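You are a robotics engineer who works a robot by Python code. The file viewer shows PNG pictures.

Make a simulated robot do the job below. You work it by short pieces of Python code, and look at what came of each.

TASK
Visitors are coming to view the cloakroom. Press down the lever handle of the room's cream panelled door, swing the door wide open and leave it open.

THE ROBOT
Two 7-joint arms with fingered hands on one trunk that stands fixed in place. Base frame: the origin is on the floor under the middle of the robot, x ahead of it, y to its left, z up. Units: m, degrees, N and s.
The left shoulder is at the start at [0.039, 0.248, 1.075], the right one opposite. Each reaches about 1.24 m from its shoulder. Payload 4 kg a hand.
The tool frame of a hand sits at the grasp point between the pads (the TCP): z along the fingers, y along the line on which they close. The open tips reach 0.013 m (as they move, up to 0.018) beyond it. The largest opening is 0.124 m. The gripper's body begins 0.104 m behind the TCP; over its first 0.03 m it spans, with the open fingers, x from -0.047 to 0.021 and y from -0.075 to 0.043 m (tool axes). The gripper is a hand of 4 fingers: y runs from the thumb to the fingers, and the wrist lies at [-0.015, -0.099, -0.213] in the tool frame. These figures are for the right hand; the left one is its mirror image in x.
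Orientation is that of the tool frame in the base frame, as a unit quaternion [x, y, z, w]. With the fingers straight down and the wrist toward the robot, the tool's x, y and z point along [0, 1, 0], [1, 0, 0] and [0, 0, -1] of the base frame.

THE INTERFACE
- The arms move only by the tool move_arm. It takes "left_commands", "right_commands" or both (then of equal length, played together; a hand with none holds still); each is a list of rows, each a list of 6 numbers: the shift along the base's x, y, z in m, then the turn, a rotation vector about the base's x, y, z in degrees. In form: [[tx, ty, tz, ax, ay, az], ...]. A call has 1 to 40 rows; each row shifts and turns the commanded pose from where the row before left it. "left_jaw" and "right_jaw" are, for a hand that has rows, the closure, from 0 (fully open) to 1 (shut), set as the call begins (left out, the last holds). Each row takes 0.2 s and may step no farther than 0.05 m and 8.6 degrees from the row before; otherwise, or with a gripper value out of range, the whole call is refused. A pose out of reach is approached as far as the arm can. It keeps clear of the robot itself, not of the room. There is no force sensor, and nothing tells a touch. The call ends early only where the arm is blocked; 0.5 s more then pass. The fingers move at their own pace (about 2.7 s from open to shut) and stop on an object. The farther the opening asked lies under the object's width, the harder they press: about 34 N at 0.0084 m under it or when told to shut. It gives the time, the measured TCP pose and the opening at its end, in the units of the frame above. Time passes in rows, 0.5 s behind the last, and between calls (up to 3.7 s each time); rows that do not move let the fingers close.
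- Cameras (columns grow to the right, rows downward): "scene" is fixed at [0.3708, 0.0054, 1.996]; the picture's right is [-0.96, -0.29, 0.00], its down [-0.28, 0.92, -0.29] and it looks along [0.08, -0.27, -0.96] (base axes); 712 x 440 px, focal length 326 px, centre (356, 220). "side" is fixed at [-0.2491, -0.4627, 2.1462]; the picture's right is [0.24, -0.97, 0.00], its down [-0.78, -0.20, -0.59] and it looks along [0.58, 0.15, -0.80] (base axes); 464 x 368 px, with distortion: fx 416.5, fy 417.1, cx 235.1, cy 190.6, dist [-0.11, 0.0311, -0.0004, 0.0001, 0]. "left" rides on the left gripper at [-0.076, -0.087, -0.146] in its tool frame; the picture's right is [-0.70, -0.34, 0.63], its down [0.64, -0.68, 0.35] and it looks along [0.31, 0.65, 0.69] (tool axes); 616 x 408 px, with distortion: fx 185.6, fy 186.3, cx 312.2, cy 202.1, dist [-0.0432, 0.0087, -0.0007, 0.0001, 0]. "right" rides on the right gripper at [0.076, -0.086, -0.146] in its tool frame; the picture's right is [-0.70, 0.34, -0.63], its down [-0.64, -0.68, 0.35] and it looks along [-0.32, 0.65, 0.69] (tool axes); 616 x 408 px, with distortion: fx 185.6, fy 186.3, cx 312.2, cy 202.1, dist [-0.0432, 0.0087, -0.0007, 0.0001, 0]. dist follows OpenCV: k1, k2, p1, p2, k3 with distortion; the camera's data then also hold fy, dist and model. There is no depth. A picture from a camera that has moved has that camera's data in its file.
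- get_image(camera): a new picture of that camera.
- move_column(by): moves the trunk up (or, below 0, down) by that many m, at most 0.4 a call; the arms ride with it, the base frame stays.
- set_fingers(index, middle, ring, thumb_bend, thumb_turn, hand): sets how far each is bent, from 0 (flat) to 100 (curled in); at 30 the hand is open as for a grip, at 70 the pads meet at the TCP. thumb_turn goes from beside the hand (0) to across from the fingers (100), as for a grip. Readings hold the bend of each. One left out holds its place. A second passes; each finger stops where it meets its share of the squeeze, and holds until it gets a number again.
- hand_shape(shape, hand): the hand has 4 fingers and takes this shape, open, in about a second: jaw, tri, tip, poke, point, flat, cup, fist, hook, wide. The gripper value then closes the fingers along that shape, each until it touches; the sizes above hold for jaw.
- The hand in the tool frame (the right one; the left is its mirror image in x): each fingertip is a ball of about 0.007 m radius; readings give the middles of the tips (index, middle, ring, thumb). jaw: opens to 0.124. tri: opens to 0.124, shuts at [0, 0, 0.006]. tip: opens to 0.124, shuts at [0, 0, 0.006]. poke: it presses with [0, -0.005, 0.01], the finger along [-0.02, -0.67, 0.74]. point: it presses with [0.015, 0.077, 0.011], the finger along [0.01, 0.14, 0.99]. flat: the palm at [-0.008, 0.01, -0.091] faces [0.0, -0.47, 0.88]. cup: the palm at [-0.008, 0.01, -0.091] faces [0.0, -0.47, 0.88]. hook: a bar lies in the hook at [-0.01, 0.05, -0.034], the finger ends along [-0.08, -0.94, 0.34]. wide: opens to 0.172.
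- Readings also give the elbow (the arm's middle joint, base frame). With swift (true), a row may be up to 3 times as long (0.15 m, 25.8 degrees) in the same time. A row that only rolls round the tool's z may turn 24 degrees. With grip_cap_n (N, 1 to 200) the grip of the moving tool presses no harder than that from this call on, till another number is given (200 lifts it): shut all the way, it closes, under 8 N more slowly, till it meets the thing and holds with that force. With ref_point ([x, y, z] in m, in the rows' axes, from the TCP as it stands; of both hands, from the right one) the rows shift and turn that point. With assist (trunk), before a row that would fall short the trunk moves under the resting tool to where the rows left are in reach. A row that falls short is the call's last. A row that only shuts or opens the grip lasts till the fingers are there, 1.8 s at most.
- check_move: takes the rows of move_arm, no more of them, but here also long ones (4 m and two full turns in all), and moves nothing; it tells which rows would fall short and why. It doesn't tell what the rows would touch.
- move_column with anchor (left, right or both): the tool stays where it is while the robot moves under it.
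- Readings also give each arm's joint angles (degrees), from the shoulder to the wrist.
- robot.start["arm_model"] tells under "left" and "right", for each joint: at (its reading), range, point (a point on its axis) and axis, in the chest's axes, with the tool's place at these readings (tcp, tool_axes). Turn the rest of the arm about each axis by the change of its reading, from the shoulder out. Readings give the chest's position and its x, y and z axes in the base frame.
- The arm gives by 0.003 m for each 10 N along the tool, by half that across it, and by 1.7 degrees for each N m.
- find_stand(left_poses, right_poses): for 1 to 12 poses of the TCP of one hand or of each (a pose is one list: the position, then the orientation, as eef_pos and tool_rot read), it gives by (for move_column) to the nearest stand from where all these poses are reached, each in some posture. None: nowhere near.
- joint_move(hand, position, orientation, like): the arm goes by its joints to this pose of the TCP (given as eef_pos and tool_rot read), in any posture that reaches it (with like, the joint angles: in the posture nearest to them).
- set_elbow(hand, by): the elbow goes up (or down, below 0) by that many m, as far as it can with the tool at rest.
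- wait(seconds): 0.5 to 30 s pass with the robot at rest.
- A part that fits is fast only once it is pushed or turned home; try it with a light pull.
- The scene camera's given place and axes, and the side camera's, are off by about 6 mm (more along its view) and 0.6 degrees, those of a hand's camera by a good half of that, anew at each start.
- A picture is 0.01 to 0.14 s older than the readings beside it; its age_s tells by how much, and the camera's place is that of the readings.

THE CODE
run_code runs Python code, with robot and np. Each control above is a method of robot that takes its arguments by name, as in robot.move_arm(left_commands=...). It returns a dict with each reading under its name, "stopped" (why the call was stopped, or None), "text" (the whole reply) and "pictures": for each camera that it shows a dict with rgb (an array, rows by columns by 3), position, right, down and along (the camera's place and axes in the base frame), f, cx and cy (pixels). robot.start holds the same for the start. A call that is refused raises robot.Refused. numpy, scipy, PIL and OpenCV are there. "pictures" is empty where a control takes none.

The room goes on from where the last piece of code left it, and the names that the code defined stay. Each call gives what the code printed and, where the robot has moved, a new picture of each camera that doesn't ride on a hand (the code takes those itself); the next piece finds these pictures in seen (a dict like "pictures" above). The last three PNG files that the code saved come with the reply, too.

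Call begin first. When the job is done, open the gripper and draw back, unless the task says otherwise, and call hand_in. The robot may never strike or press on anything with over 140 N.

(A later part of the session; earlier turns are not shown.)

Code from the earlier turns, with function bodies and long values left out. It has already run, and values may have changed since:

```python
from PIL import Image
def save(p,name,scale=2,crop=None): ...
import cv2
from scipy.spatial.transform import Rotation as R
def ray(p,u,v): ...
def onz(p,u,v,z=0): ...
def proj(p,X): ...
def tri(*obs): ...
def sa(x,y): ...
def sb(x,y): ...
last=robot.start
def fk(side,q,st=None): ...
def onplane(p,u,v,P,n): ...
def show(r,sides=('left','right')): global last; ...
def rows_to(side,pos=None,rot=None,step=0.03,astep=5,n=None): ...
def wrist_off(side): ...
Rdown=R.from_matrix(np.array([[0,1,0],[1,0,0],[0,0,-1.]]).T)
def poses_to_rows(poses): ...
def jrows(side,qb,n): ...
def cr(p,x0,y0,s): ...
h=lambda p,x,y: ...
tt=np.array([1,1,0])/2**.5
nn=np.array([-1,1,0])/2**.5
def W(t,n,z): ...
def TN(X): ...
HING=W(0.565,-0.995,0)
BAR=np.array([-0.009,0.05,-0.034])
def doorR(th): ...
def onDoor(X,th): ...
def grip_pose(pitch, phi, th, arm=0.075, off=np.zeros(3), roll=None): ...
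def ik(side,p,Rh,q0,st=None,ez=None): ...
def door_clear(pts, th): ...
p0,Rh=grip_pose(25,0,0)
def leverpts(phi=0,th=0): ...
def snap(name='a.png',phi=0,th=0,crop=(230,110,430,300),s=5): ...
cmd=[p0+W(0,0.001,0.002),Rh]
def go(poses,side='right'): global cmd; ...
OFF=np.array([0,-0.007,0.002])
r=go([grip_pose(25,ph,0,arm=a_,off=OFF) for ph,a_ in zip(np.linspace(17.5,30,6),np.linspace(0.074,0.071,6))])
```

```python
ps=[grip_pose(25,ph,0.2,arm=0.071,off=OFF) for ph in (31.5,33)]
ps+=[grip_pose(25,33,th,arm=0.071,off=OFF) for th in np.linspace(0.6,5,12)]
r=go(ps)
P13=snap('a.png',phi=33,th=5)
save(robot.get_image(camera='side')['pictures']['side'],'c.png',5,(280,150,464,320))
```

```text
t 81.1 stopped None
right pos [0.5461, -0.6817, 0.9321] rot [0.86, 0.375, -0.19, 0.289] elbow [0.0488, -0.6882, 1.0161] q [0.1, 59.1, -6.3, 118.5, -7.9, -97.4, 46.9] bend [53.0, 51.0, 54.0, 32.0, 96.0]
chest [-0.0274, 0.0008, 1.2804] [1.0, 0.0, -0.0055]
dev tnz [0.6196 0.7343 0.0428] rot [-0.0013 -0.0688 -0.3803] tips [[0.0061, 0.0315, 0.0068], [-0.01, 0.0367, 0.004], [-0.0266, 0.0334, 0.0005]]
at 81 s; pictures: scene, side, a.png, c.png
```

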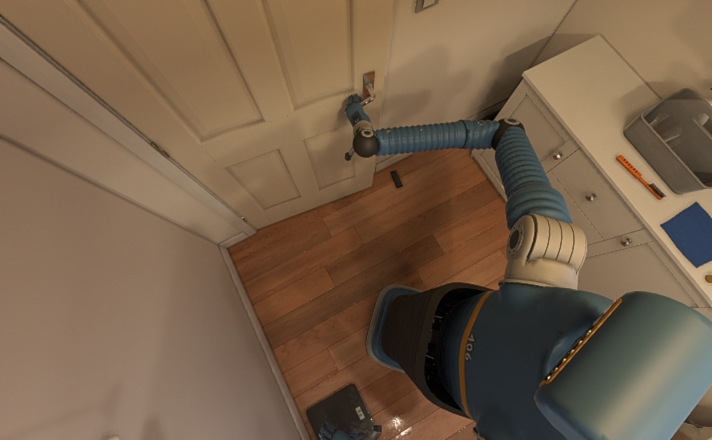

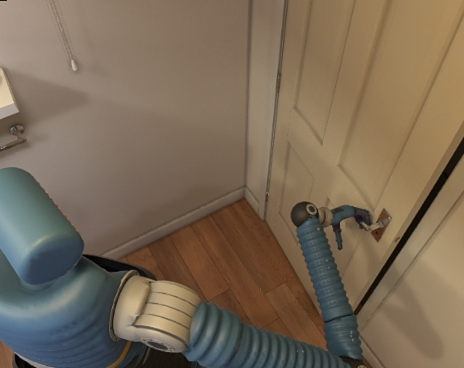

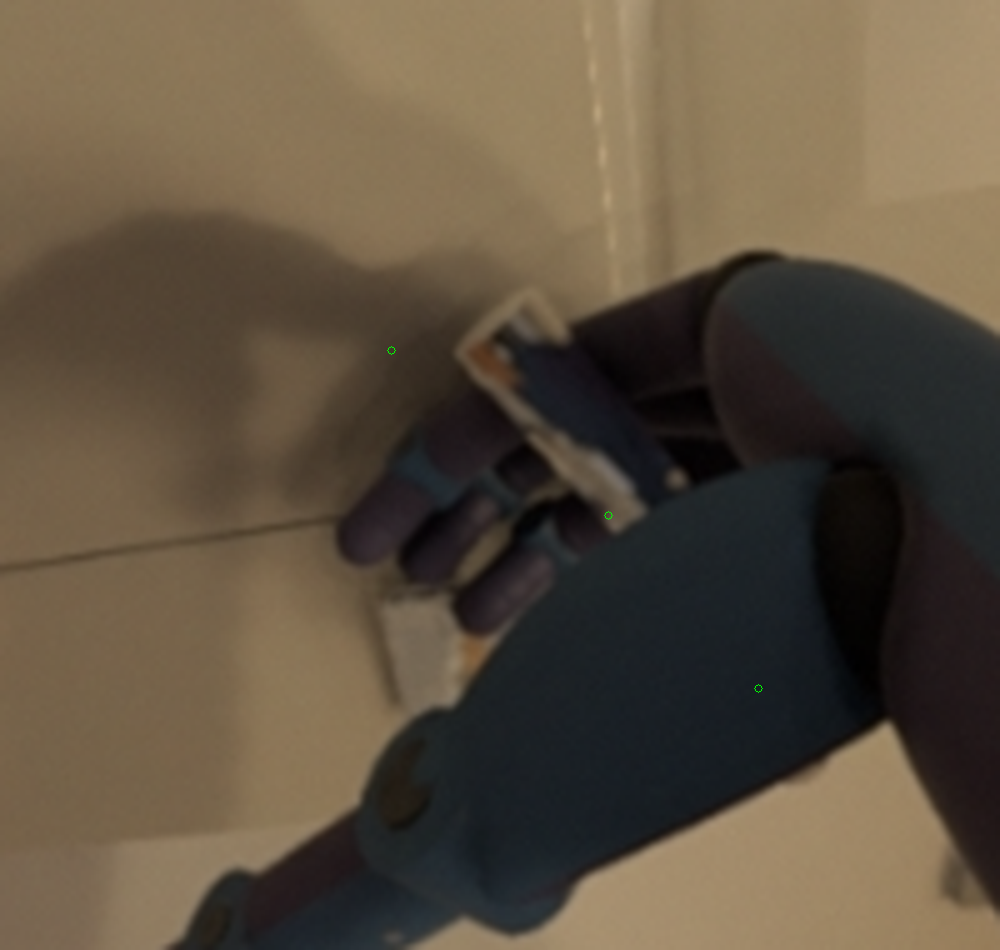

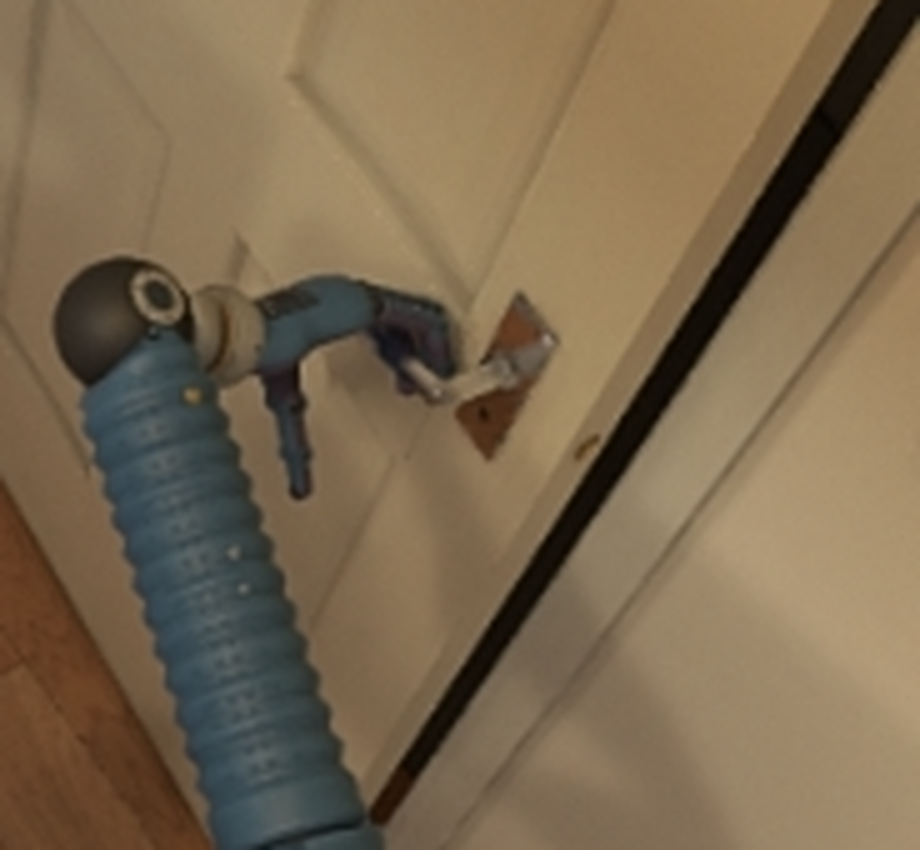

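```python
N=20
ps=[grip_pose(25,33*(1-s),5+7*s,arm=0.071,off=OFF+np.array([0,0.004*s,0])) for s in np.linspace(1/N,1,N)]
print(robot.check_move(right_commands=poses_to_rows([tuple(cmd)]+ps))['text'])
r=go(ps)
P14=snap('a.png',phi=0,th=12)
save(robot.get_image(camera='side')['pictures']['side'],'c.png',5,(280,150,464,320))
```

```text
every row is in reach
right fingertips at the last pose, as now bent (base frame): [[0.555, -0.611, 0.975], [0.543, -0.622, 0.98], [0.527, -0.626, 0.982], [0.502, -0.532, 0.938]]
t 86.0 stopped None
right pos [0.5346, -0.5868, 0.9689] rot [0.937, 0.274, 0.061, 0.209] elbow [0.024, -0.6314, 0.9316] q [-3.5, 47.3, 4.6, 130.9, -8.4, -99.2, 65.4] bend [54.0, 50.0, 54.0, 32.0, 96.0]
chest [-0.0286, 0.0009, 1.2812] [1.0, 0.0, -0.005]
dev tnz [0.8307 0.3801 0.8454] rot [-0.1387  0.0428 -0.4025] tips [[0.0057, 0.0311, 0.005], [-0.0094, 0.0387, 0.0054], [-0.0266, 0.0334, 0.0005]]
at 86 s; pictures: scene, side, a.png, c.png
```

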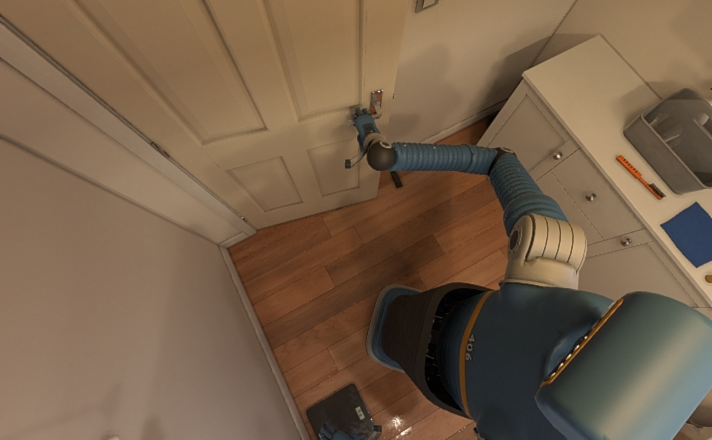

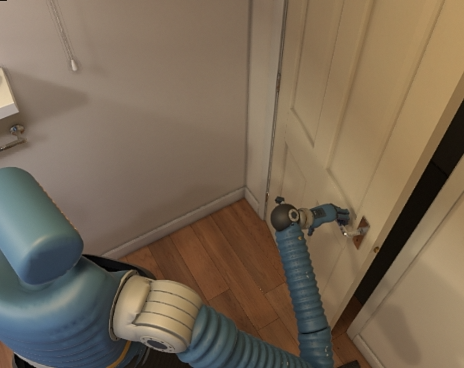

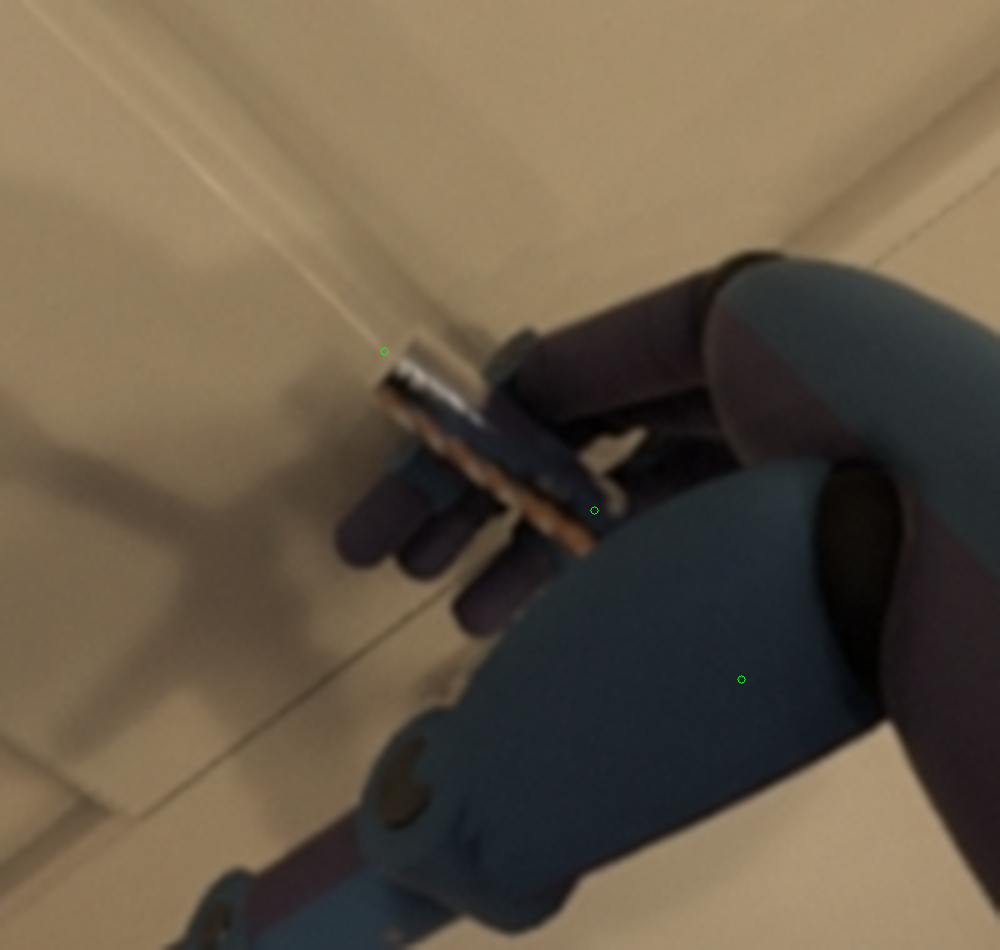

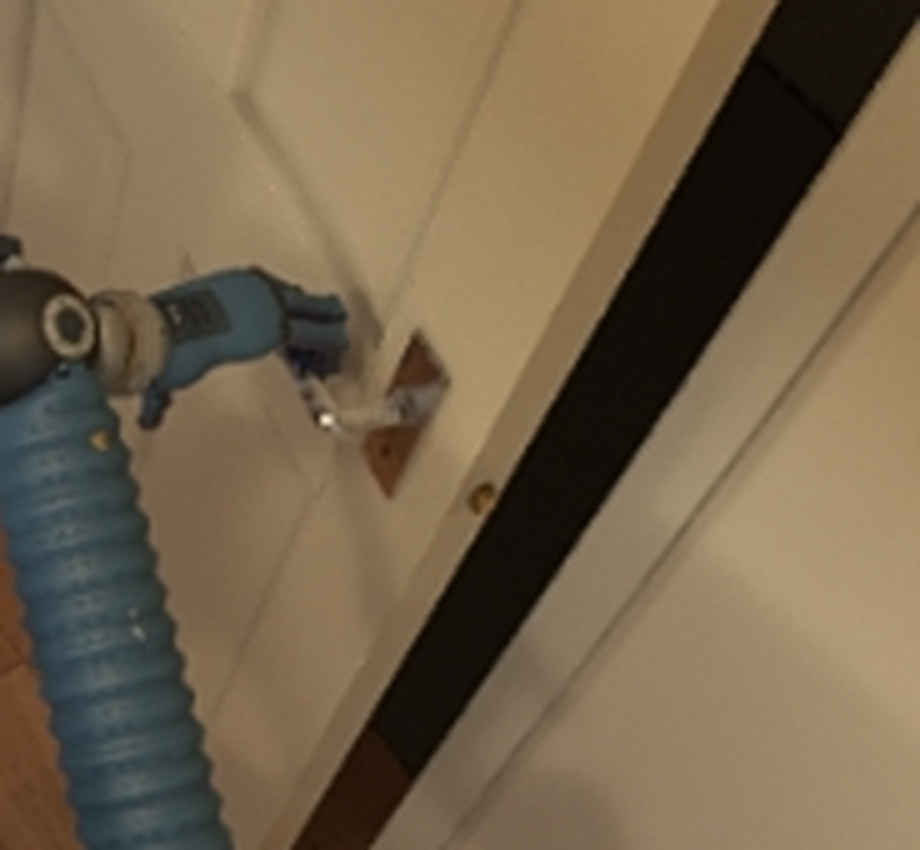

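```python
def gp2(th,lag,pitch=25,off=OFF+np.array([0,0.004,0])):
    p,Rh=grip_pose(pitch,0,th,arm=0.071,off=off); B=p+Rh.apply(BAR)
    Rh=R.from_euler('z',lag,degrees=True)*Rh
    return B-Rh.apply(BAR),Rh
N=22
ss=[(1-np.cos(np.pi*s))/2*0.5+0.5*s for s in np.linspace(1/N,1,N)]
ps=[gp2(12+10*s,8*s) for s in ss]
ck=robot.check_move(right_commands=poses_to_rows([tuple(cmd)]+ps))['text']; print(ck)
q,e=ik('right',*ps[-1],np.array(last['right_joint angles']),ez=0.92); pts,_,_=fk('right',q); print(q,e,pts[3],pts[5],door_clear(pts,22))
if ck.startswith('every row'):
    r=go(ps)
    P15=snap('a.png',phi=0,th=22)
```

```text
every row is in reach
right fingertips at the last pose, as now bent (base frame): [[0.508, -0.508, 0.976], [0.499, -0.522, 0.98], [0.48, -0.524, 0.982], [0.459, -0.428, 0.938]]
[   0.1993   46.0476   -8.0682  138.8884  -15.3936 -112.2136   70.0928] 2.004960997845409e-05 [ 0.0441 -0.6158  0.92  ] [ 0.3838 -0.339   1.1193] 0.2111639563248295
t 90.9 stopped None
right pos [0.4879, -0.4854, 0.9677] rot [0.942, 0.256, 0.057, 0.21] elbow [0.045, -0.598, 0.896] q [0.1, 43.0, -6.6, 139.7, -18.4, -112.5, 66.6] bend [54.0, 50.0, 54.0, 32.0, 96.0]
chest [-0.029, 0.0003, 1.2801] [1.0, 0.0, -0.0053]
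dev tnz [-0.9491  0.9731 -0.3546] rot [-0.1269  0.0401 -0.5944] tips [[0.0057, 0.0311, 0.005], [-0.0094, 0.0387, 0.0054], [-0.0266, 0.0334, 0.0005]]
at 91 s; pictures: scene, side, a.png
```

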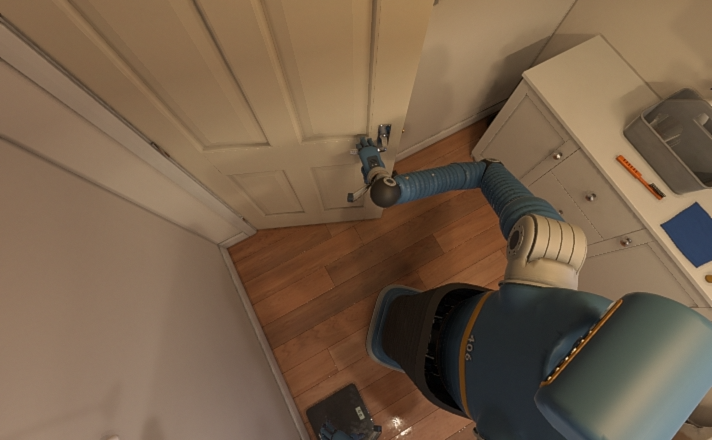

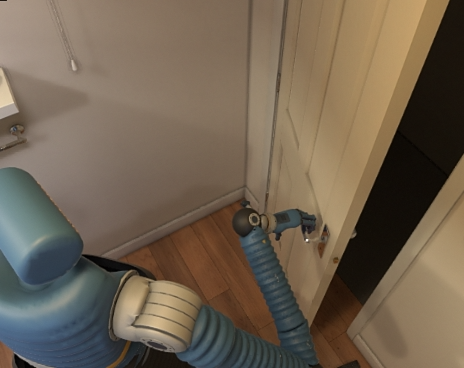

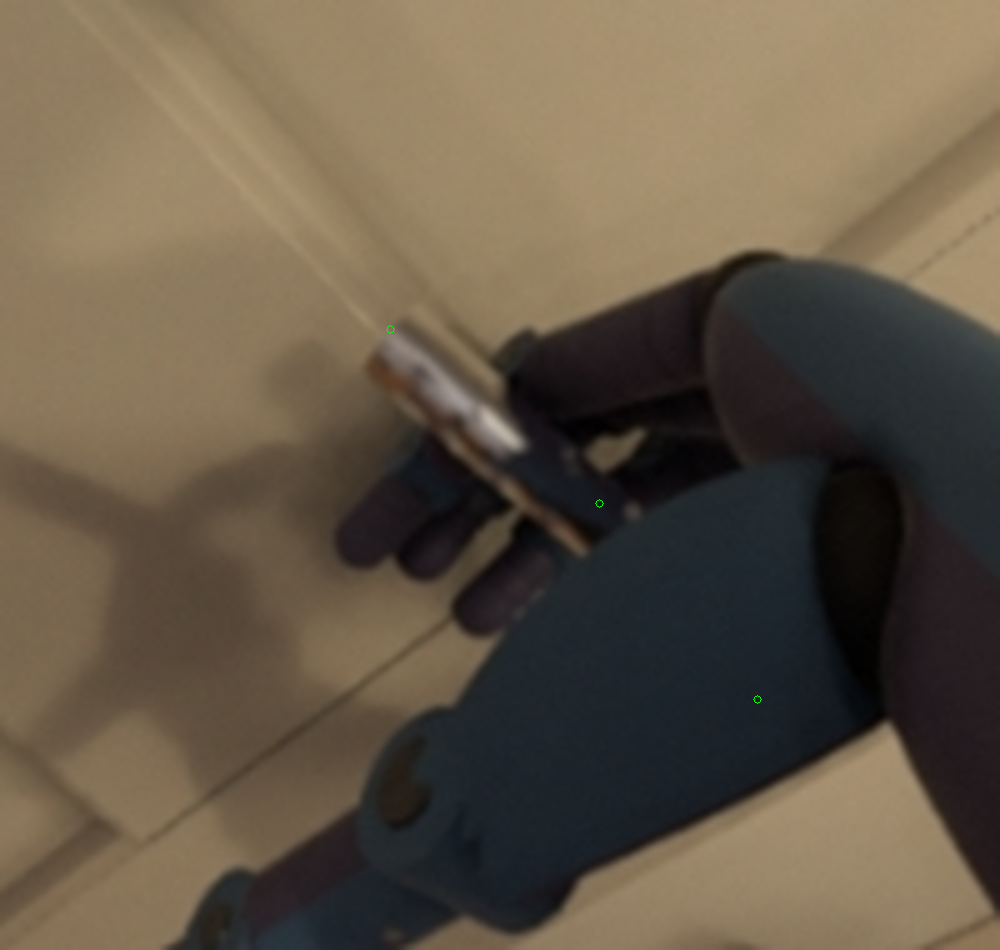

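```python
r=robot.set_fingers(hand='right',index=37,middle=37,ring=37); show(r,['right']); print(r['right_fingertips'])
td=doorR(22).apply(tt); nd=doorR(22).apply(nn)
pA,RA=cmd
ps=[(pA+np.array([0,0,0.003]),RA)]+[(pA+np.array([0,0,0.003])+td*s,RA) for s in np.linspace(0.01,0.105,10)]
ck=robot.check_move(right_commands=poses_to_rows([tuple(cmd)]+ps))['text']; print(ck)
if ck.startswith('every row'):
    r=go(ps)
    P16=snap('a.png',phi=0,th=22,crop=(150,50,550,400),s=3)
```

```text
t 92.2 stopped None
right pos [0.4879, -0.4857, 0.9676] rot [0.942, 0.256, 0.057, 0.21] elbow [0.045, -0.598, 0.896] q [0.1, 43.0, -6.6, 139.7, -18.4, -112.5, 66.6] bend [37.0, 35.0, 37.0, 20.0, 96.0]
chest [-0.0289, 0.0002, 1.2801] [1.0, 0.0, -0.0053]
[[0.0086, 0.0582, 0.0054], [-0.0085, 0.0608, 0.0053], [-0.0248, 0.0594, 0.0002], [0.0037, -0.0702, 0.0015]]
every row is in reach
right fingertips at the last pose, as now bent (base frame): [[0.619, -0.487, 0.991], [0.605, -0.497, 0.992], [0.59, -0.503, 0.996], [0.555, -0.388, 0.941]]
t 95.5 stopped None
right pos [0.5867, -0.4446, 0.9719] rot [0.942, 0.256, 0.057, 0.21] elbow [0.1419, -0.4824, 0.8343] q [12.1, 27.6, -9.5, 129.1, -29.9, -108.7, 53.8] bend [37.0, 37.0, 37.0, 20.0, 96.0]
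chest [-0.0288, 0.0009, 1.2797] [1.0, 0.0, -0.0057]
dev tnz [ 0.4087 -0.7054  0.8454] rot [-0.1269  0.0401 -0.5944] tips [[0.0086, 0.0582, 0.0054], [-0.009, 0.059, 0.0045], [-0.0248, 0.0594, 0.0002]]
at 96 s; pictures: scene, side, a.png
```

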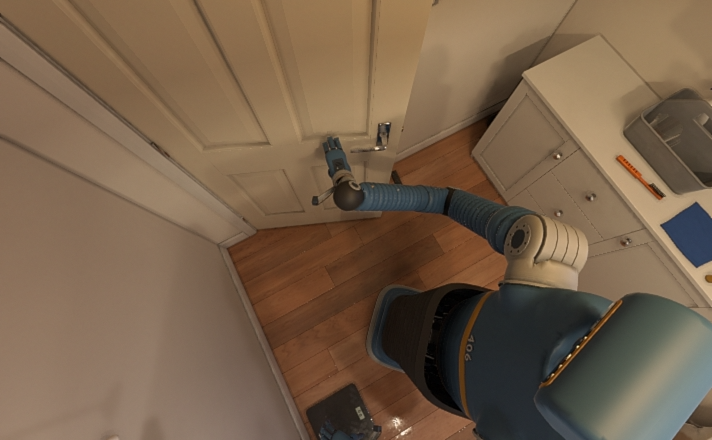

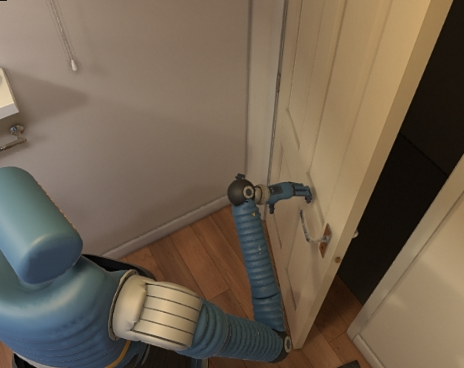

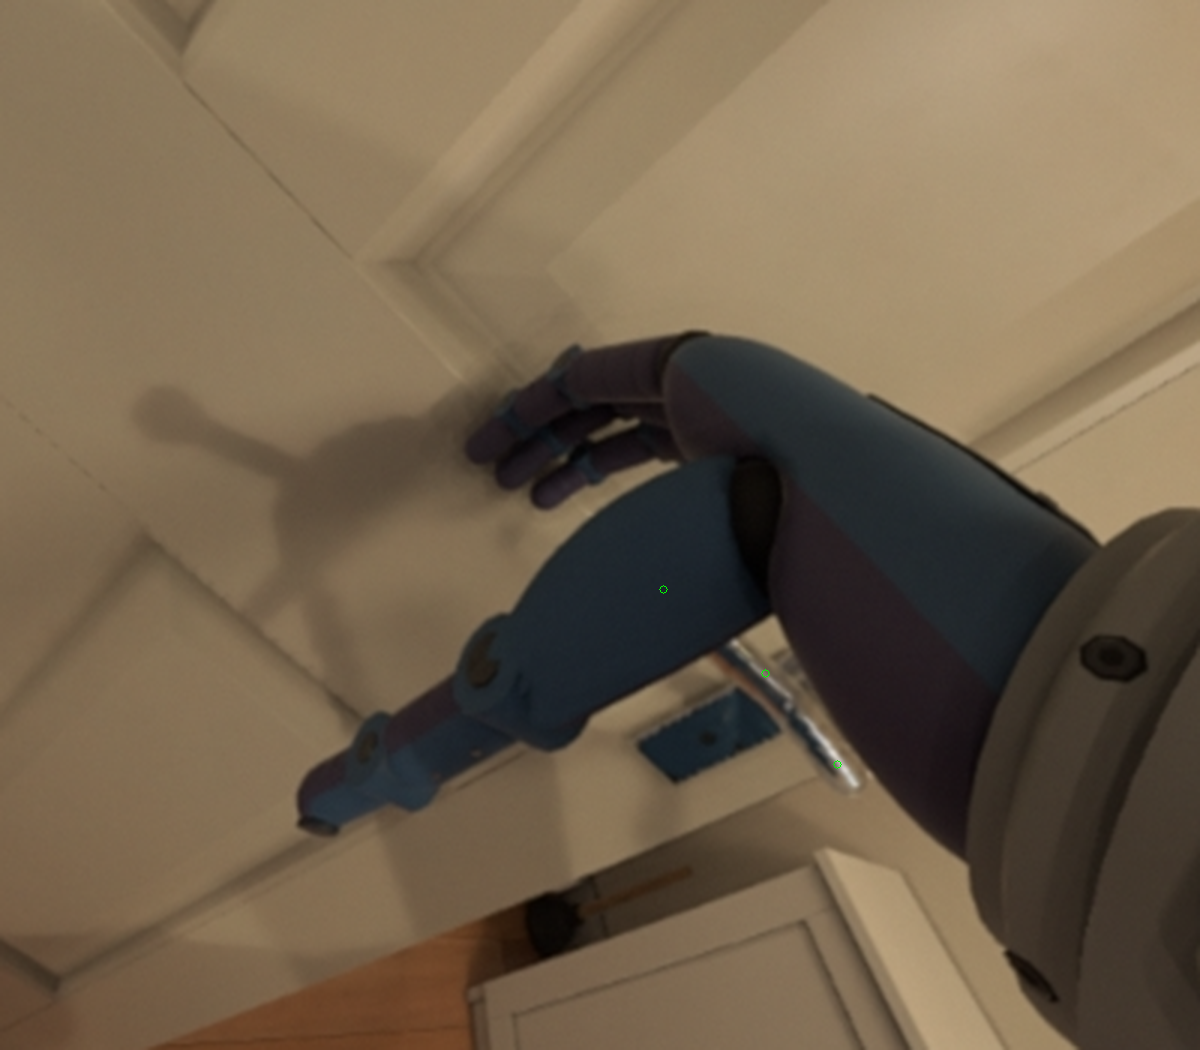

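```python
from scipy.spatial.transform import Slerp
WR=np.array([-0.015,-0.099,-0.213])
HP=[([0.008,0.058,0.005],.008),([-0.025,0.06,0],.008),([0.012,0.072,-0.035],.011),([-0.009,0.077,-0.035],.011),([-0.033,0.07,-0.04],.011),([0.01,0.04,-0.075],.015),([-0.035,0.035,-0.075],.015),([0.004,-0.07,0.002],.01),([0.005,-0.05,-0.06],.018),([-0.012,-0.01,-0.11],.035),([-0.015,-0.05,-0.165],.045),([0.076,-0.086,-0.146],.025),(list(WR),.05)]
HPp=np.array([h_[0] for h_ in HP]);HPr=np.array([h_[1] for h_ in HP])
def boxd(Q,lo,hi): 
    return np.linalg.norm(np.maximum(np.maximum(np.array(lo)-Q,Q-np.array(hi)),0),axis=1)
def clear_pts(P,rad,th):
    Q=np.array([TN(onDoor(x,-th)) for x in P])
    d=boxd(Q,[-0.212,-1.047,0],[0.565,-1.007,2])-rad
    l=boxd(Q,[-0.16,-1.112,1.0],[-0.028,-0.942,1.03])-rad
    Q0=np.array([TN(x) for x in P]); w=boxd(Q0,[-2,-1.2,0],[-0.21,-0.985,2])-rad
    return d.min(),l.min(),w.min(),int(d.argmin())
def hand_clear(p,Rh,th): return clear_pts(p+Rh.apply(HPp),HPr,th)
def Rhp(head,pitch): return R.from_euler('z',head,degrees=True)*R.from_euler('y',-pitch,degrees=True)*Rdown
def wpose(w,head,pitch):
    Rh=Rhp(head,pitch); return np.array(w)-Rh.apply(WR),Rh
def wpath(a,b,step=0.02,astep=3.5):
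    wa=a[0]+a[1].apply(WR); wb=b[0]+b[1].apply(WR)
    n=int(max(2,np.ceil(np.linalg.norm(b[0]-a[0])/step),np.ceil(np.linalg.norm(wb-wa)/step),np.ceil(np.degrees((b[1]*a[1].inv()).magnitude())/astep)))
    sl=Slerp([0,1],R.concatenate([a[1],b[1]]))
    return [(wa+(wb-wa)*s-sl(s).apply(WR),sl(s)) for s in np.linspace(1/n,1,n)]
w0=cmd[0]+cmd[1].apply(WR); print(w0)
WP=[tuple(cmd),wpose([0.46,-0.25,1.10],-45,15),wpose([0.38,-0.27,0.97],0,0),wpose([0.20,-0.52,0.97],40,0),wpose([0.17,-0.80,0.97],55,0),wpose([0.33,-0.835,0.97],60,0)]
q=np.array(last['right_joint angles'])
for a_,b_ in zip(WP[:-1],WP[1:]):
    ps=wpath(a_,b_); C=np.array([hand_clear(*x,22.3) for x in ps])
    for x in ps[::3]+[ps[-1]]: q,e=ik('right',*x,q)
    pts,_,_=fk('right',q)
    print(len(ps),'min',C.min(0)[:3].round(3),'end',C[-1].round(3),np.round(q).astype(int),'%.2f'%e,pts[3].round(2))
```

```text
[ 0.4805 -0.298   1.1223]
6 min [0.028 0.029 0.349] end [0.1   0.086 0.427 4.   ] [  10   23  -13  130  -20 -106   51] 0.00 [ 0.12 -0.44  0.81]
14 min [0.106 0.096 0.434] end [0.23  0.206 0.541 4.   ] [ -7  33 -17 130  10 -78  34] 0.00 [-0.01 -0.52  0.84]
16 min [0.154 0.135 0.426] end [ 0.154  0.153  0.426 10.   ] [-66  60  26 134  63 -35 -21] 0.00 [-0.21 -0.7   1.15]
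15 min [0.081 0.152 0.249] end [0.112 0.249 0.249 4.   ] [-64  50  46 106 106 -63 -84] 0.00 [-0.26 -0.66  1.13]
9 min [0.015 0.133 0.111] end [0.015 0.133 0.111 2.   ] [-48  67  30  93 113 -62 -85] 0.00 [-0.11 -0.73  1.14]
at 96 s; pictures: none, as the robot has not moved
```

```python
ps=wpath(tuple(cmd),WP[1])+wpath(WP[1],WP[2])
ck=robot.check_move(right_commands=poses_to_rows([tuple(cmd)]+ps))['text']; print(ck)
if ck.startswith('every row'):
    r=go(ps)
    ps=wpath(tuple(cmd),WP[3])
    ck=robot.check_move(right_commands=poses_to_rows([tuple(cmd)]+ps))['text']; print(ck)
    if ck.startswith('every row'): r=go(ps)
```

```text
every row is in reach
right fingertips at the last pose, as now bent (base frame): [[0.535, -0.247, 0.752], [0.536, -0.264, 0.752], [0.536, -0.28, 0.757], [0.407, -0.25, 0.756]]
t 99.9 stopped None
right pos [0.4781, -0.2539, 0.7568] rot [0.709, 0.705, -0.001, 0.0] elbow [-0.0299, -0.4698, 0.8123] q [-9.0, 26.0, -12.3, 131.1, 8.1, -80.1, 26.4] bend [37.0, 37.0, 37.0, 20.0, 96.0]
chest [-0.0288, 0.0011, 1.2803] [1.0, 0.0001, -0.0047]
dev tnz [ 0.1414  1.4142 -0.2   ] rot [ 0.      0.1146 -0.3242] tips [[0.0086, 0.0582, 0.0054], [-0.009, 0.059, 0.0045], [-0.0248, 0.0594, 0.0002]]
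every row is in reach
right fingertips at the last pose, as now bent (base frame): [[0.304, -0.401, 0.752], [0.315, -0.414, 0.752], [0.326, -0.426, 0.757], [0.208, -0.486, 0.756]]
t 103.6 stopped None
right pos [0.2634, -0.4447, 0.7572] rot [0.425, 0.905, -0.001, 0.001] elbow [-0.2363, -0.6722, 1.1095] q [-61.0, 52.7, 25.9, 135.0, 63.6, -41.7, -25.2] bend [37.0, 37.0, 37.0, 20.0, 96.0]
chest [-0.0306, -0.0005, 1.2803] [1.0, 0.0002, -0.0037]
dev tnz [-1.8549  2.1001  0.2   ] rot [-0.1469  0.0685 -0.3107] tips [[0.0086, 0.0582, 0.0054], [-0.009, 0.059, 0.0045], [-0.0248, 0.0594, 0.0002]]
at 104 s; pictures: scene, side
```

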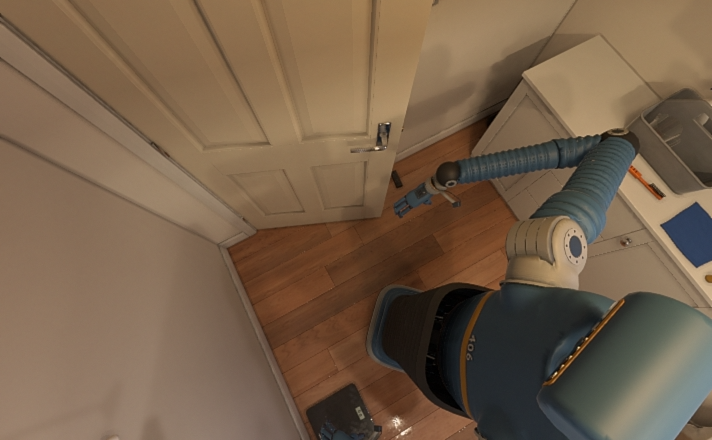

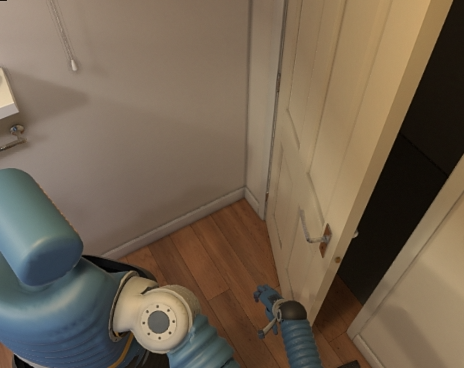

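```python
ps=wpath(tuple(cmd),wpose([0.21,-0.82,0.97],55,0))
print(np.array([hand_clear(*x,22.3) for x in ps]).min(0))
ck=robot.check_move(right_commands=poses_to_rows([tuple(cmd)]+ps))['text']; print(ck)
if ck.startswith('every row'): r=go(ps)
def door_overlay(P,th,name,s=2,crop=None):
    im=Image.fromarray(np.array(P['rgb']).astype(np.uint8)); crop=crop or (0,0,im.width,im.height)
    im=im.crop(crop); im=np.array(im.resize((im.width*s,im.height*s),Image.LANCZOS))
    pts=[W(-0.212,n_,z) for n_ in (-1.007,-1.047) for z in np.arange(0.01,1.7,0.1)]+[W(t_,n_,0.01) for n_ in (-1.007,-1.047) for t_ in np.arange(-0.212,0.57,0.1)]
    pts+=[W(t_,n_,1.015) for n_ in (-0.951,-1.103) for t_ in (-0.146,-0.03)]
    X=np.array([onDoor(x,th) for x in pts]); c_=(X-P['position']); ok=(c_@P['along'])/np.linalg.norm(c_,axis=1)>0.45
    for u in proj(P,X[ok]): cv2.circle(im,(int((u[0]+.5-crop[0])*s),int((u[1]+.5-crop[1])*s)),2,(0,255,0),-1)
    Image.fromarray(im).save(name)
P17=robot.get_image(camera='right')['pictures']['right']; door_overlay(P17,22.3,'a.png')
door_overlay(robot.get_image(camera='scene')['pictures']['scene'],22.3,'b.png',s=3,crop=(200,0,520,260))
```

```text
[0.0517 0.1477 0.2067 4.    ]
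every row is in reach
right fingertips at the last pose, as now bent (base frame): [[0.28, -0.678, 0.752], [0.294, -0.687, 0.752], [0.307, -0.696, 0.757], [0.209, -0.785, 0.756]]
t 108.2 stopped None
right pos [0.253, -0.7297, 0.7571] rot [0.304, 0.953, 0.001, 0.003] elbow [-0.2312, -0.6343, 1.0316] q [-48.3, 45.2, 44.8, 103.2, 96.4, -75.8, -80.0] bend [37.0, 37.0, 37.0, 20.0, 96.0]
chest [-0.031, -0.0015, 1.2815] [1.0, 0.0, -0.0037]
dev tnz [-0.6339  1.4829  0.1   ] rot [-0.2519 -0.2603 -0.3846] tips [[0.0086, 0.0582, 0.0054], [-0.009, 0.059, 0.0045], [-0.0248, 0.0594, 0.0002]]
at 108 s; pictures: scene, side, a.png, b.png
```

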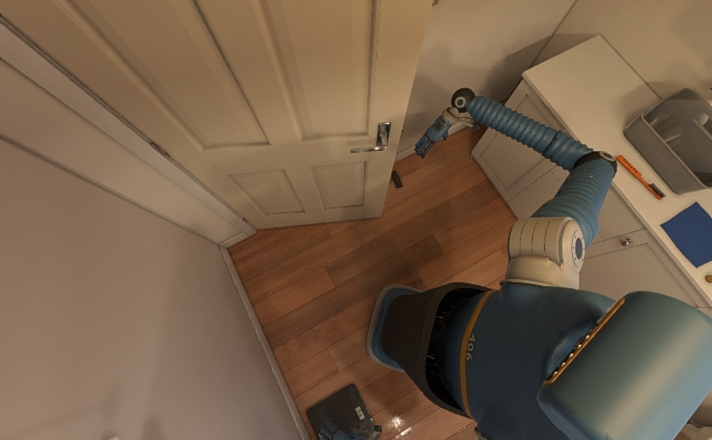

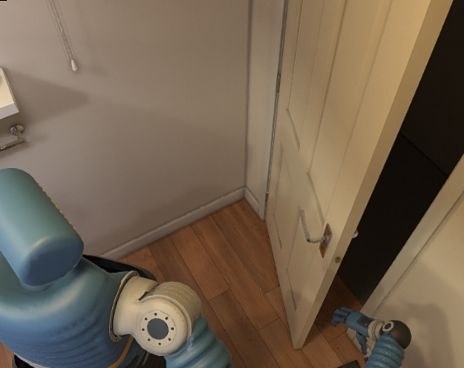

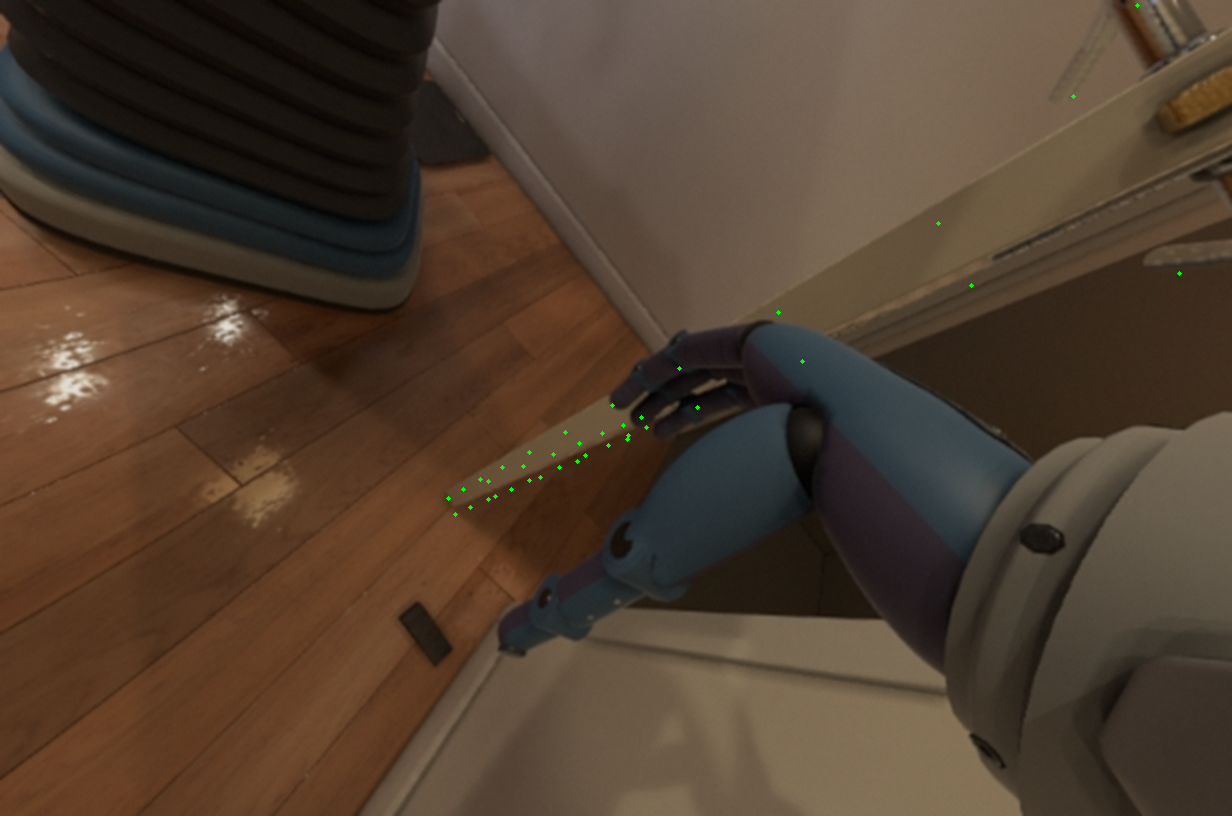

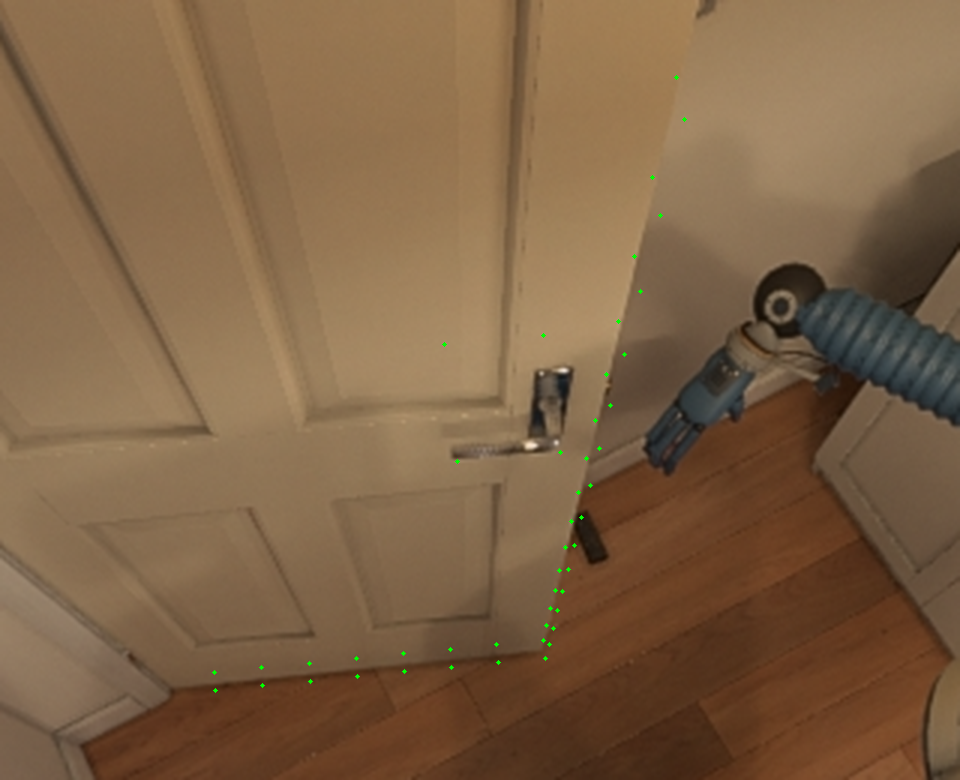

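```python
for uv in ((395,310),(415,285),(425,200),(330,300)):
    X=onz(P17,uv[0]/2,uv[1]/2,0.02); print(X,np.linalg.norm((X-HING)[:2]))
CP=np.array([0.012,0.072,-0.035])
def push_pose(th,gap=0.0,inset=0.075,z=0.79):
    head=np.interp(th,[23,50,90],[62,52,32])
    Rh=Rhp(head,0); C=onDoor(W(-0.212+inset,-1.047-0.011-gap,z),th)
    return C-Rh.apply(CP),Rh
q=np.array(last['right_joint angles'])
for th in (23,30,40,50,60,70,80,90):
    x=push_pose(th); q,e=ik('right',*x,q); pts,_,_=fk('right',q)
    P=np.concatenate([np.linspace(pts[i],pts[i+1],8) for i in (1,2,3,4)])
    print(th,x[0].round(3),np.round(hand_clear(*x,th),3),np.round(q).astype(int),'%.2f'%e,pts[3].round(2),np.round(clear_pts(P,0.055,th)[:3],2))
tgt=push_pose(23,gap=0.025)
mid=(tgt[0]-0.09*doorR(23).apply(tt),tgt[1])
ps=wpath(tuple(cmd),mid)+wpath(mid,tgt,step=0.015)
print(np.array([hand_clear(*x,23) for x in ps]).min(0))
ck=robot.check_move(right_commands=poses_to_rows([tuple(cmd)]+ps))['text']; print(ck)
if ck.startswith('every row'): r=go(ps)
P18=robot.get_image(camera='right')['pictures']['right']; door_overlay(P18,23,'a.png')
```

```text
[ 0.2504 -0.1718  0.02  ] 0.8628842865207131
[ 0.2881 -0.0827  0.02  ] 0.8444689297887349
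[0.2913 0.219  0.02  ] 0.9657448034639714
[ 0.1243 -0.1883  0.02  ] 0.985598705484607
23 [ 0.453 -0.695  0.755] [-0.     0.061  0.08   2.   ] [-17  55  19  91  92 -78 -76] 0.00 [-0.05 -0.68  1.  ] [0.09 0.07 0.08]
30 [ 0.415 -0.615  0.755] [-0.     0.06   0.168  2.   ] [-25  50  23 104  87 -75 -66] 0.00 [-0.1  -0.66  0.98] [0.1  0.07 0.16]
40 [ 0.379 -0.494  0.755] [-0.     0.059  0.286  2.   ] [-29  44  20 119  76 -71 -52] 0.00 [-0.14 -0.62  0.95] [0.11 0.06 0.28]
50 [ 0.363 -0.37   0.755] [-0.     0.059  0.403  2.   ] [-27  37  11 130  61 -71 -38] 0.00 [-0.15 -0.57  0.9 ] [0.11 0.06 0.4 ]
60 [ 0.368 -0.244  0.755] [-0.     0.059  0.52   2.   ] [-21  26  -2 136  41 -77 -25] 0.00 [-0.13 -0.48  0.83] [0.12 0.06 0.51]
70 [ 0.395 -0.122  0.755] [-0.     0.061  0.631  2.   ] [-14  14 -15 134  23 -82 -17] 0.00 [-0.08 -0.37  0.78] [0.12 0.06 0.62]
80 [ 0.442 -0.006  0.755] [-0.     0.062  0.738  2.   ] [ -7   3 -24 127   7 -83 -11] 0.00 [-0.02 -0.26  0.76] [0.13 0.07 0.72]
90 [0.507 0.099 0.755] [-0.     0.062  0.837  3.   ] [  0  -7 -30 115  -3 -82  -5] 0.00 [ 0.04 -0.17  0.77] [0.13 0.07 0.75]
[0.025  0.0739 0.0575 2.    ]
every row is in reach
right fingertips at the last pose, as now bent (base frame): [[0.48, -0.663, 0.75], [0.496, -0.67, 0.75], [0.51, -0.677, 0.755], [0.423, -0.777, 0.754]]
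t 111.8 stopped None
right pos [0.462, -0.7172, 0.7539] rot [0.243, 0.97, 0.001, -0.002] elbow [-0.0367, -0.7085, 1.0448] q [-19.1, 61.2, 15.2, 88.7, 99.3, -73.2, -77.9] bend [37.0, 37.0, 37.0, 20.0, 96.0]
chest [-0.0279, -0.0016, 1.2797] [1.0, 0.0001, -0.0052]
dev tnz [ 0.4706  0.4173 -1.1   ] rot [ 0.2555  0.0198 -0.1281] tips [[0.0086, 0.0582, 0.0054], [-0.009, 0.059, 0.0045], [-0.0248, 0.0594, 0.0002]]
at 112 s; pictures: scene, side, a.png
```

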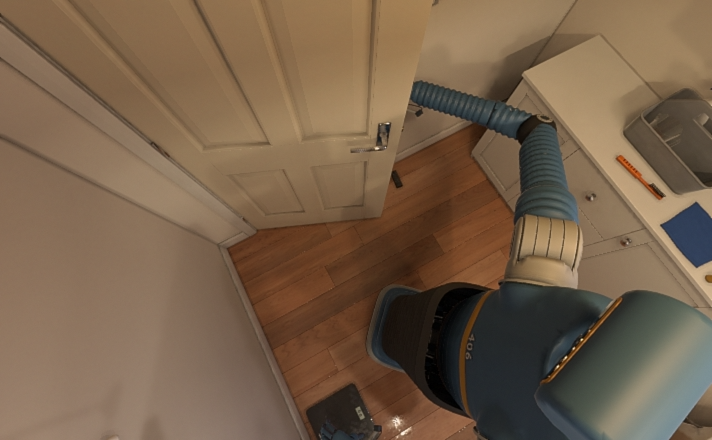

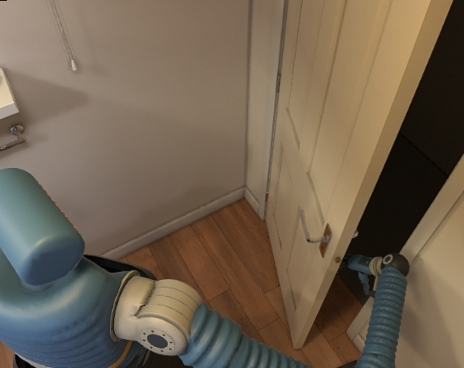

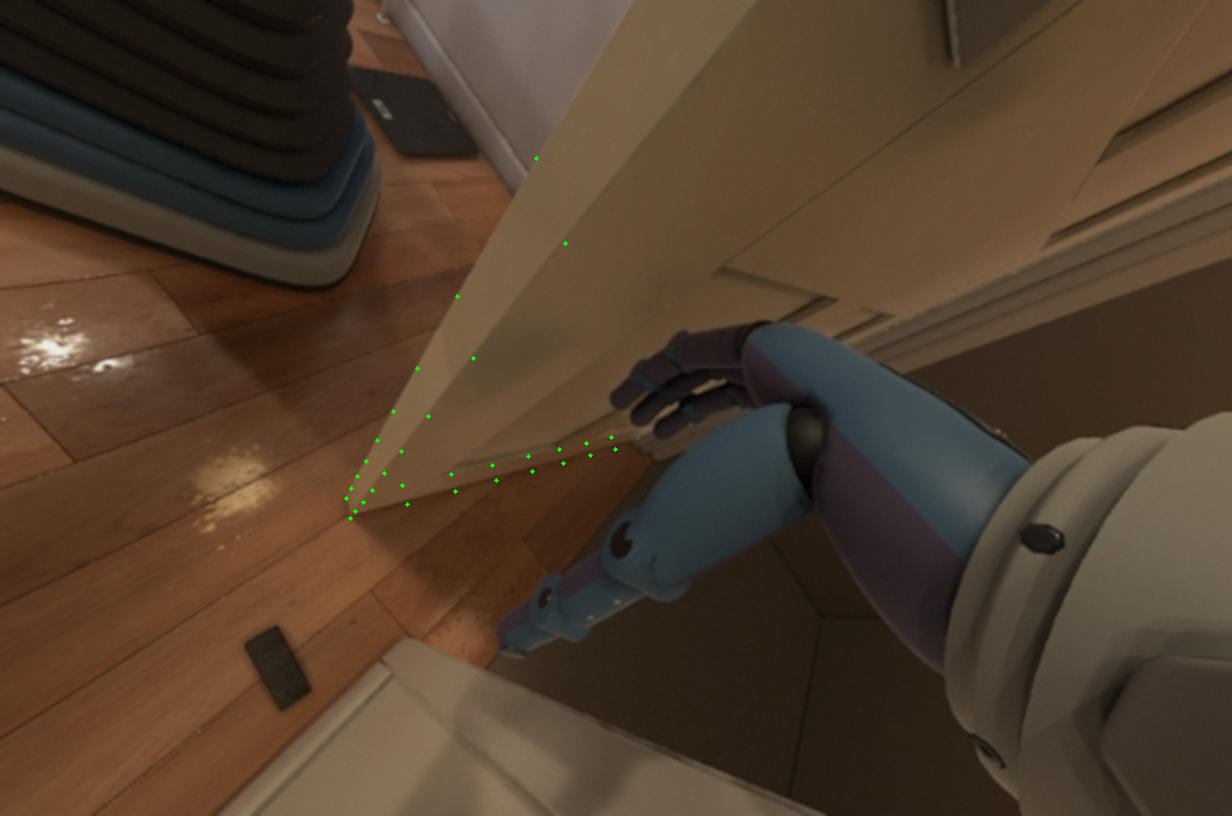

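```python
ps=[push_pose(23,gap=g) for g in np.linspace(0.02,0,5)]
ths=23+np.cumsum([0.35]*4+[0.5]*2+[0.75]*20+[0.5,0.4,0.3,0.2,0.1])
ps+=[push_pose(th) for th in ths]; print(len(ps),ths[-1])
ck=robot.check_move(right_commands=poses_to_rows([tuple(cmd)]+ps))['text']; print(ck)
if ck.startswith('every row'): r=go(ps)
TH=ths[-1]
P19=robot.get_image(camera='right')['pictures']['right']; door_overlay(P19,TH,'a.png')
```

```text
36 41.9
every row is in reach
right fingertips at the last pose, as now bent (base frame): [[0.399, -0.419, 0.75], [0.413, -0.428, 0.75], [0.426, -0.437, 0.755], [0.328, -0.525, 0.754]]
t 119.5 stopped None
right pos [0.3715, -0.4696, 0.7536] rot [0.302, 0.953, 0.0, 0.001] elbow [-0.1426, -0.6668, 1.0115] q [-35.5, 52.2, 17.1, 123.0, 77.3, -59.8, -46.1] bend [37.0, 37.0, 37.0, 20.0, 96.0]
chest [-0.0289, -0.0003, 1.2808] [1.0, 0.0, -0.0042]
dev tnz [-0.9646  2.646  -1.4   ] rot [-0.1017 -0.0529 -0.1662] tips [[0.0086, 0.0582, 0.0054], [-0.009, 0.059, 0.0045], [-0.0248, 0.0594, 0.0002]]
at 120 s; pictures: scene, side, a.png
```

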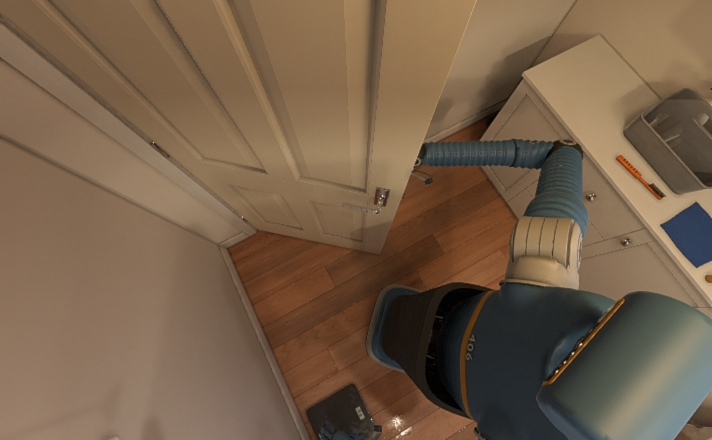

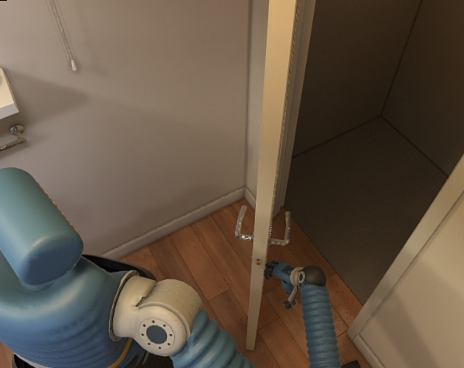

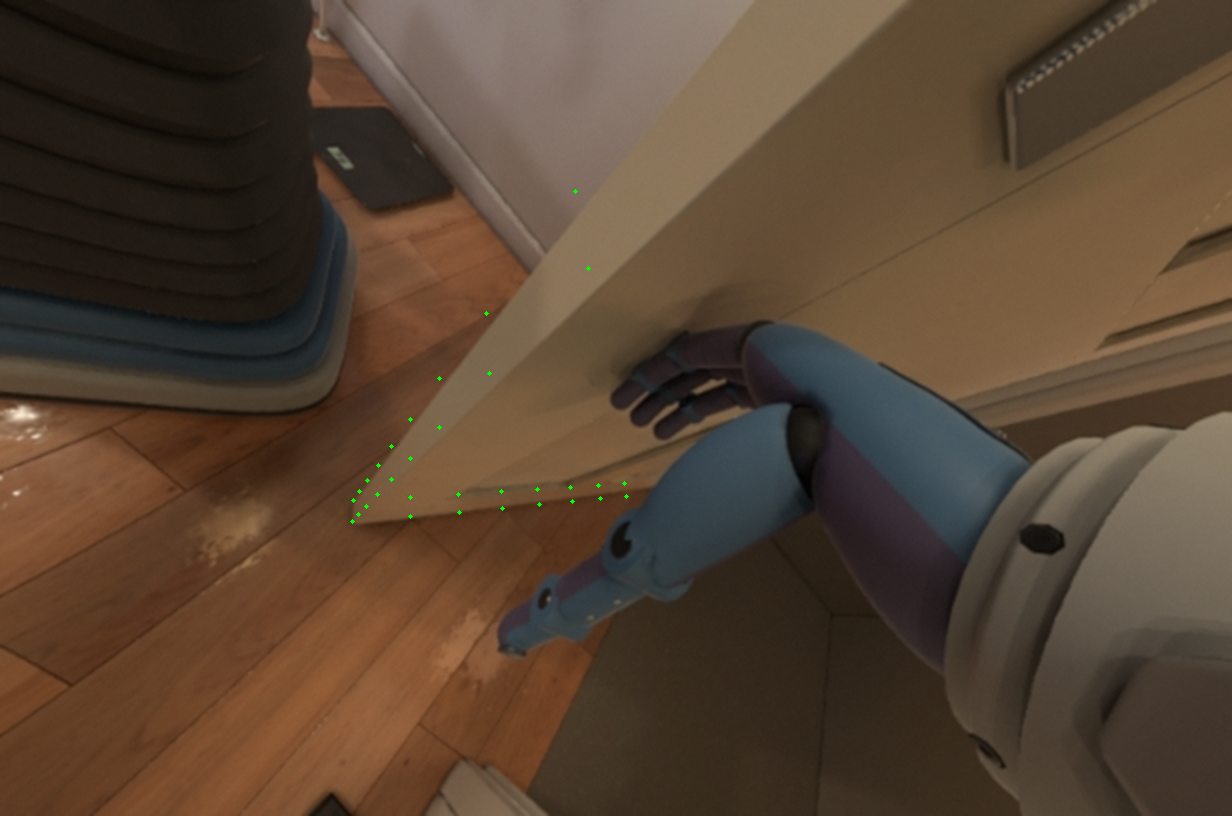

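```python
ths=TH+np.cumsum([0.2,0.4,0.6]+[0.8]*27+[0.6,0.4,0.3,0.2,0.1])
ps=[push_pose(th) for th in ths]; print(len(ps),ths[-1])
ck=robot.check_move(right_commands=poses_to_rows([tuple(cmd)]+ps))['text']; print(ck)
if ck.startswith('every row'):
    r=go(ps); TH=ths[-1]
    P20=robot.get_image(camera='right')['pictures']['right']; door_overlay(P20,TH,'a.png')
```

```text
35 66.30000000000001
every row is in reach
right fingertips at the last pose, as now bent (base frame): [[0.417, -0.12, 0.75], [0.43, -0.132, 0.75], [0.441, -0.143, 0.755], [0.327, -0.211, 0.754]]
t 127.0 stopped None
right pos [0.3808, -0.1625, 0.7563] rot [0.394, 0.919, 0.0, 0.001] elbow [-0.0667, -0.4927, 0.8322] q [-14.0, 29.2, -16.8, 136.8, 29.6, -74.6, -8.7] bend [37.0, 37.0, 37.0, 19.0, 96.0]
chest [-0.0293, 0.0017, 1.2803] [1.0, 0.0, -0.0048]
dev tnz [1.4418 3.909  1.3   ] rot [-0.1063 -0.0428 -0.2622] tips [[0.0086, 0.0582, 0.0054], [-0.009, 0.058, 0.0049], [-0.0248, 0.0594, 0.0002]]
at 127 s; pictures: scene, side, a.png
```

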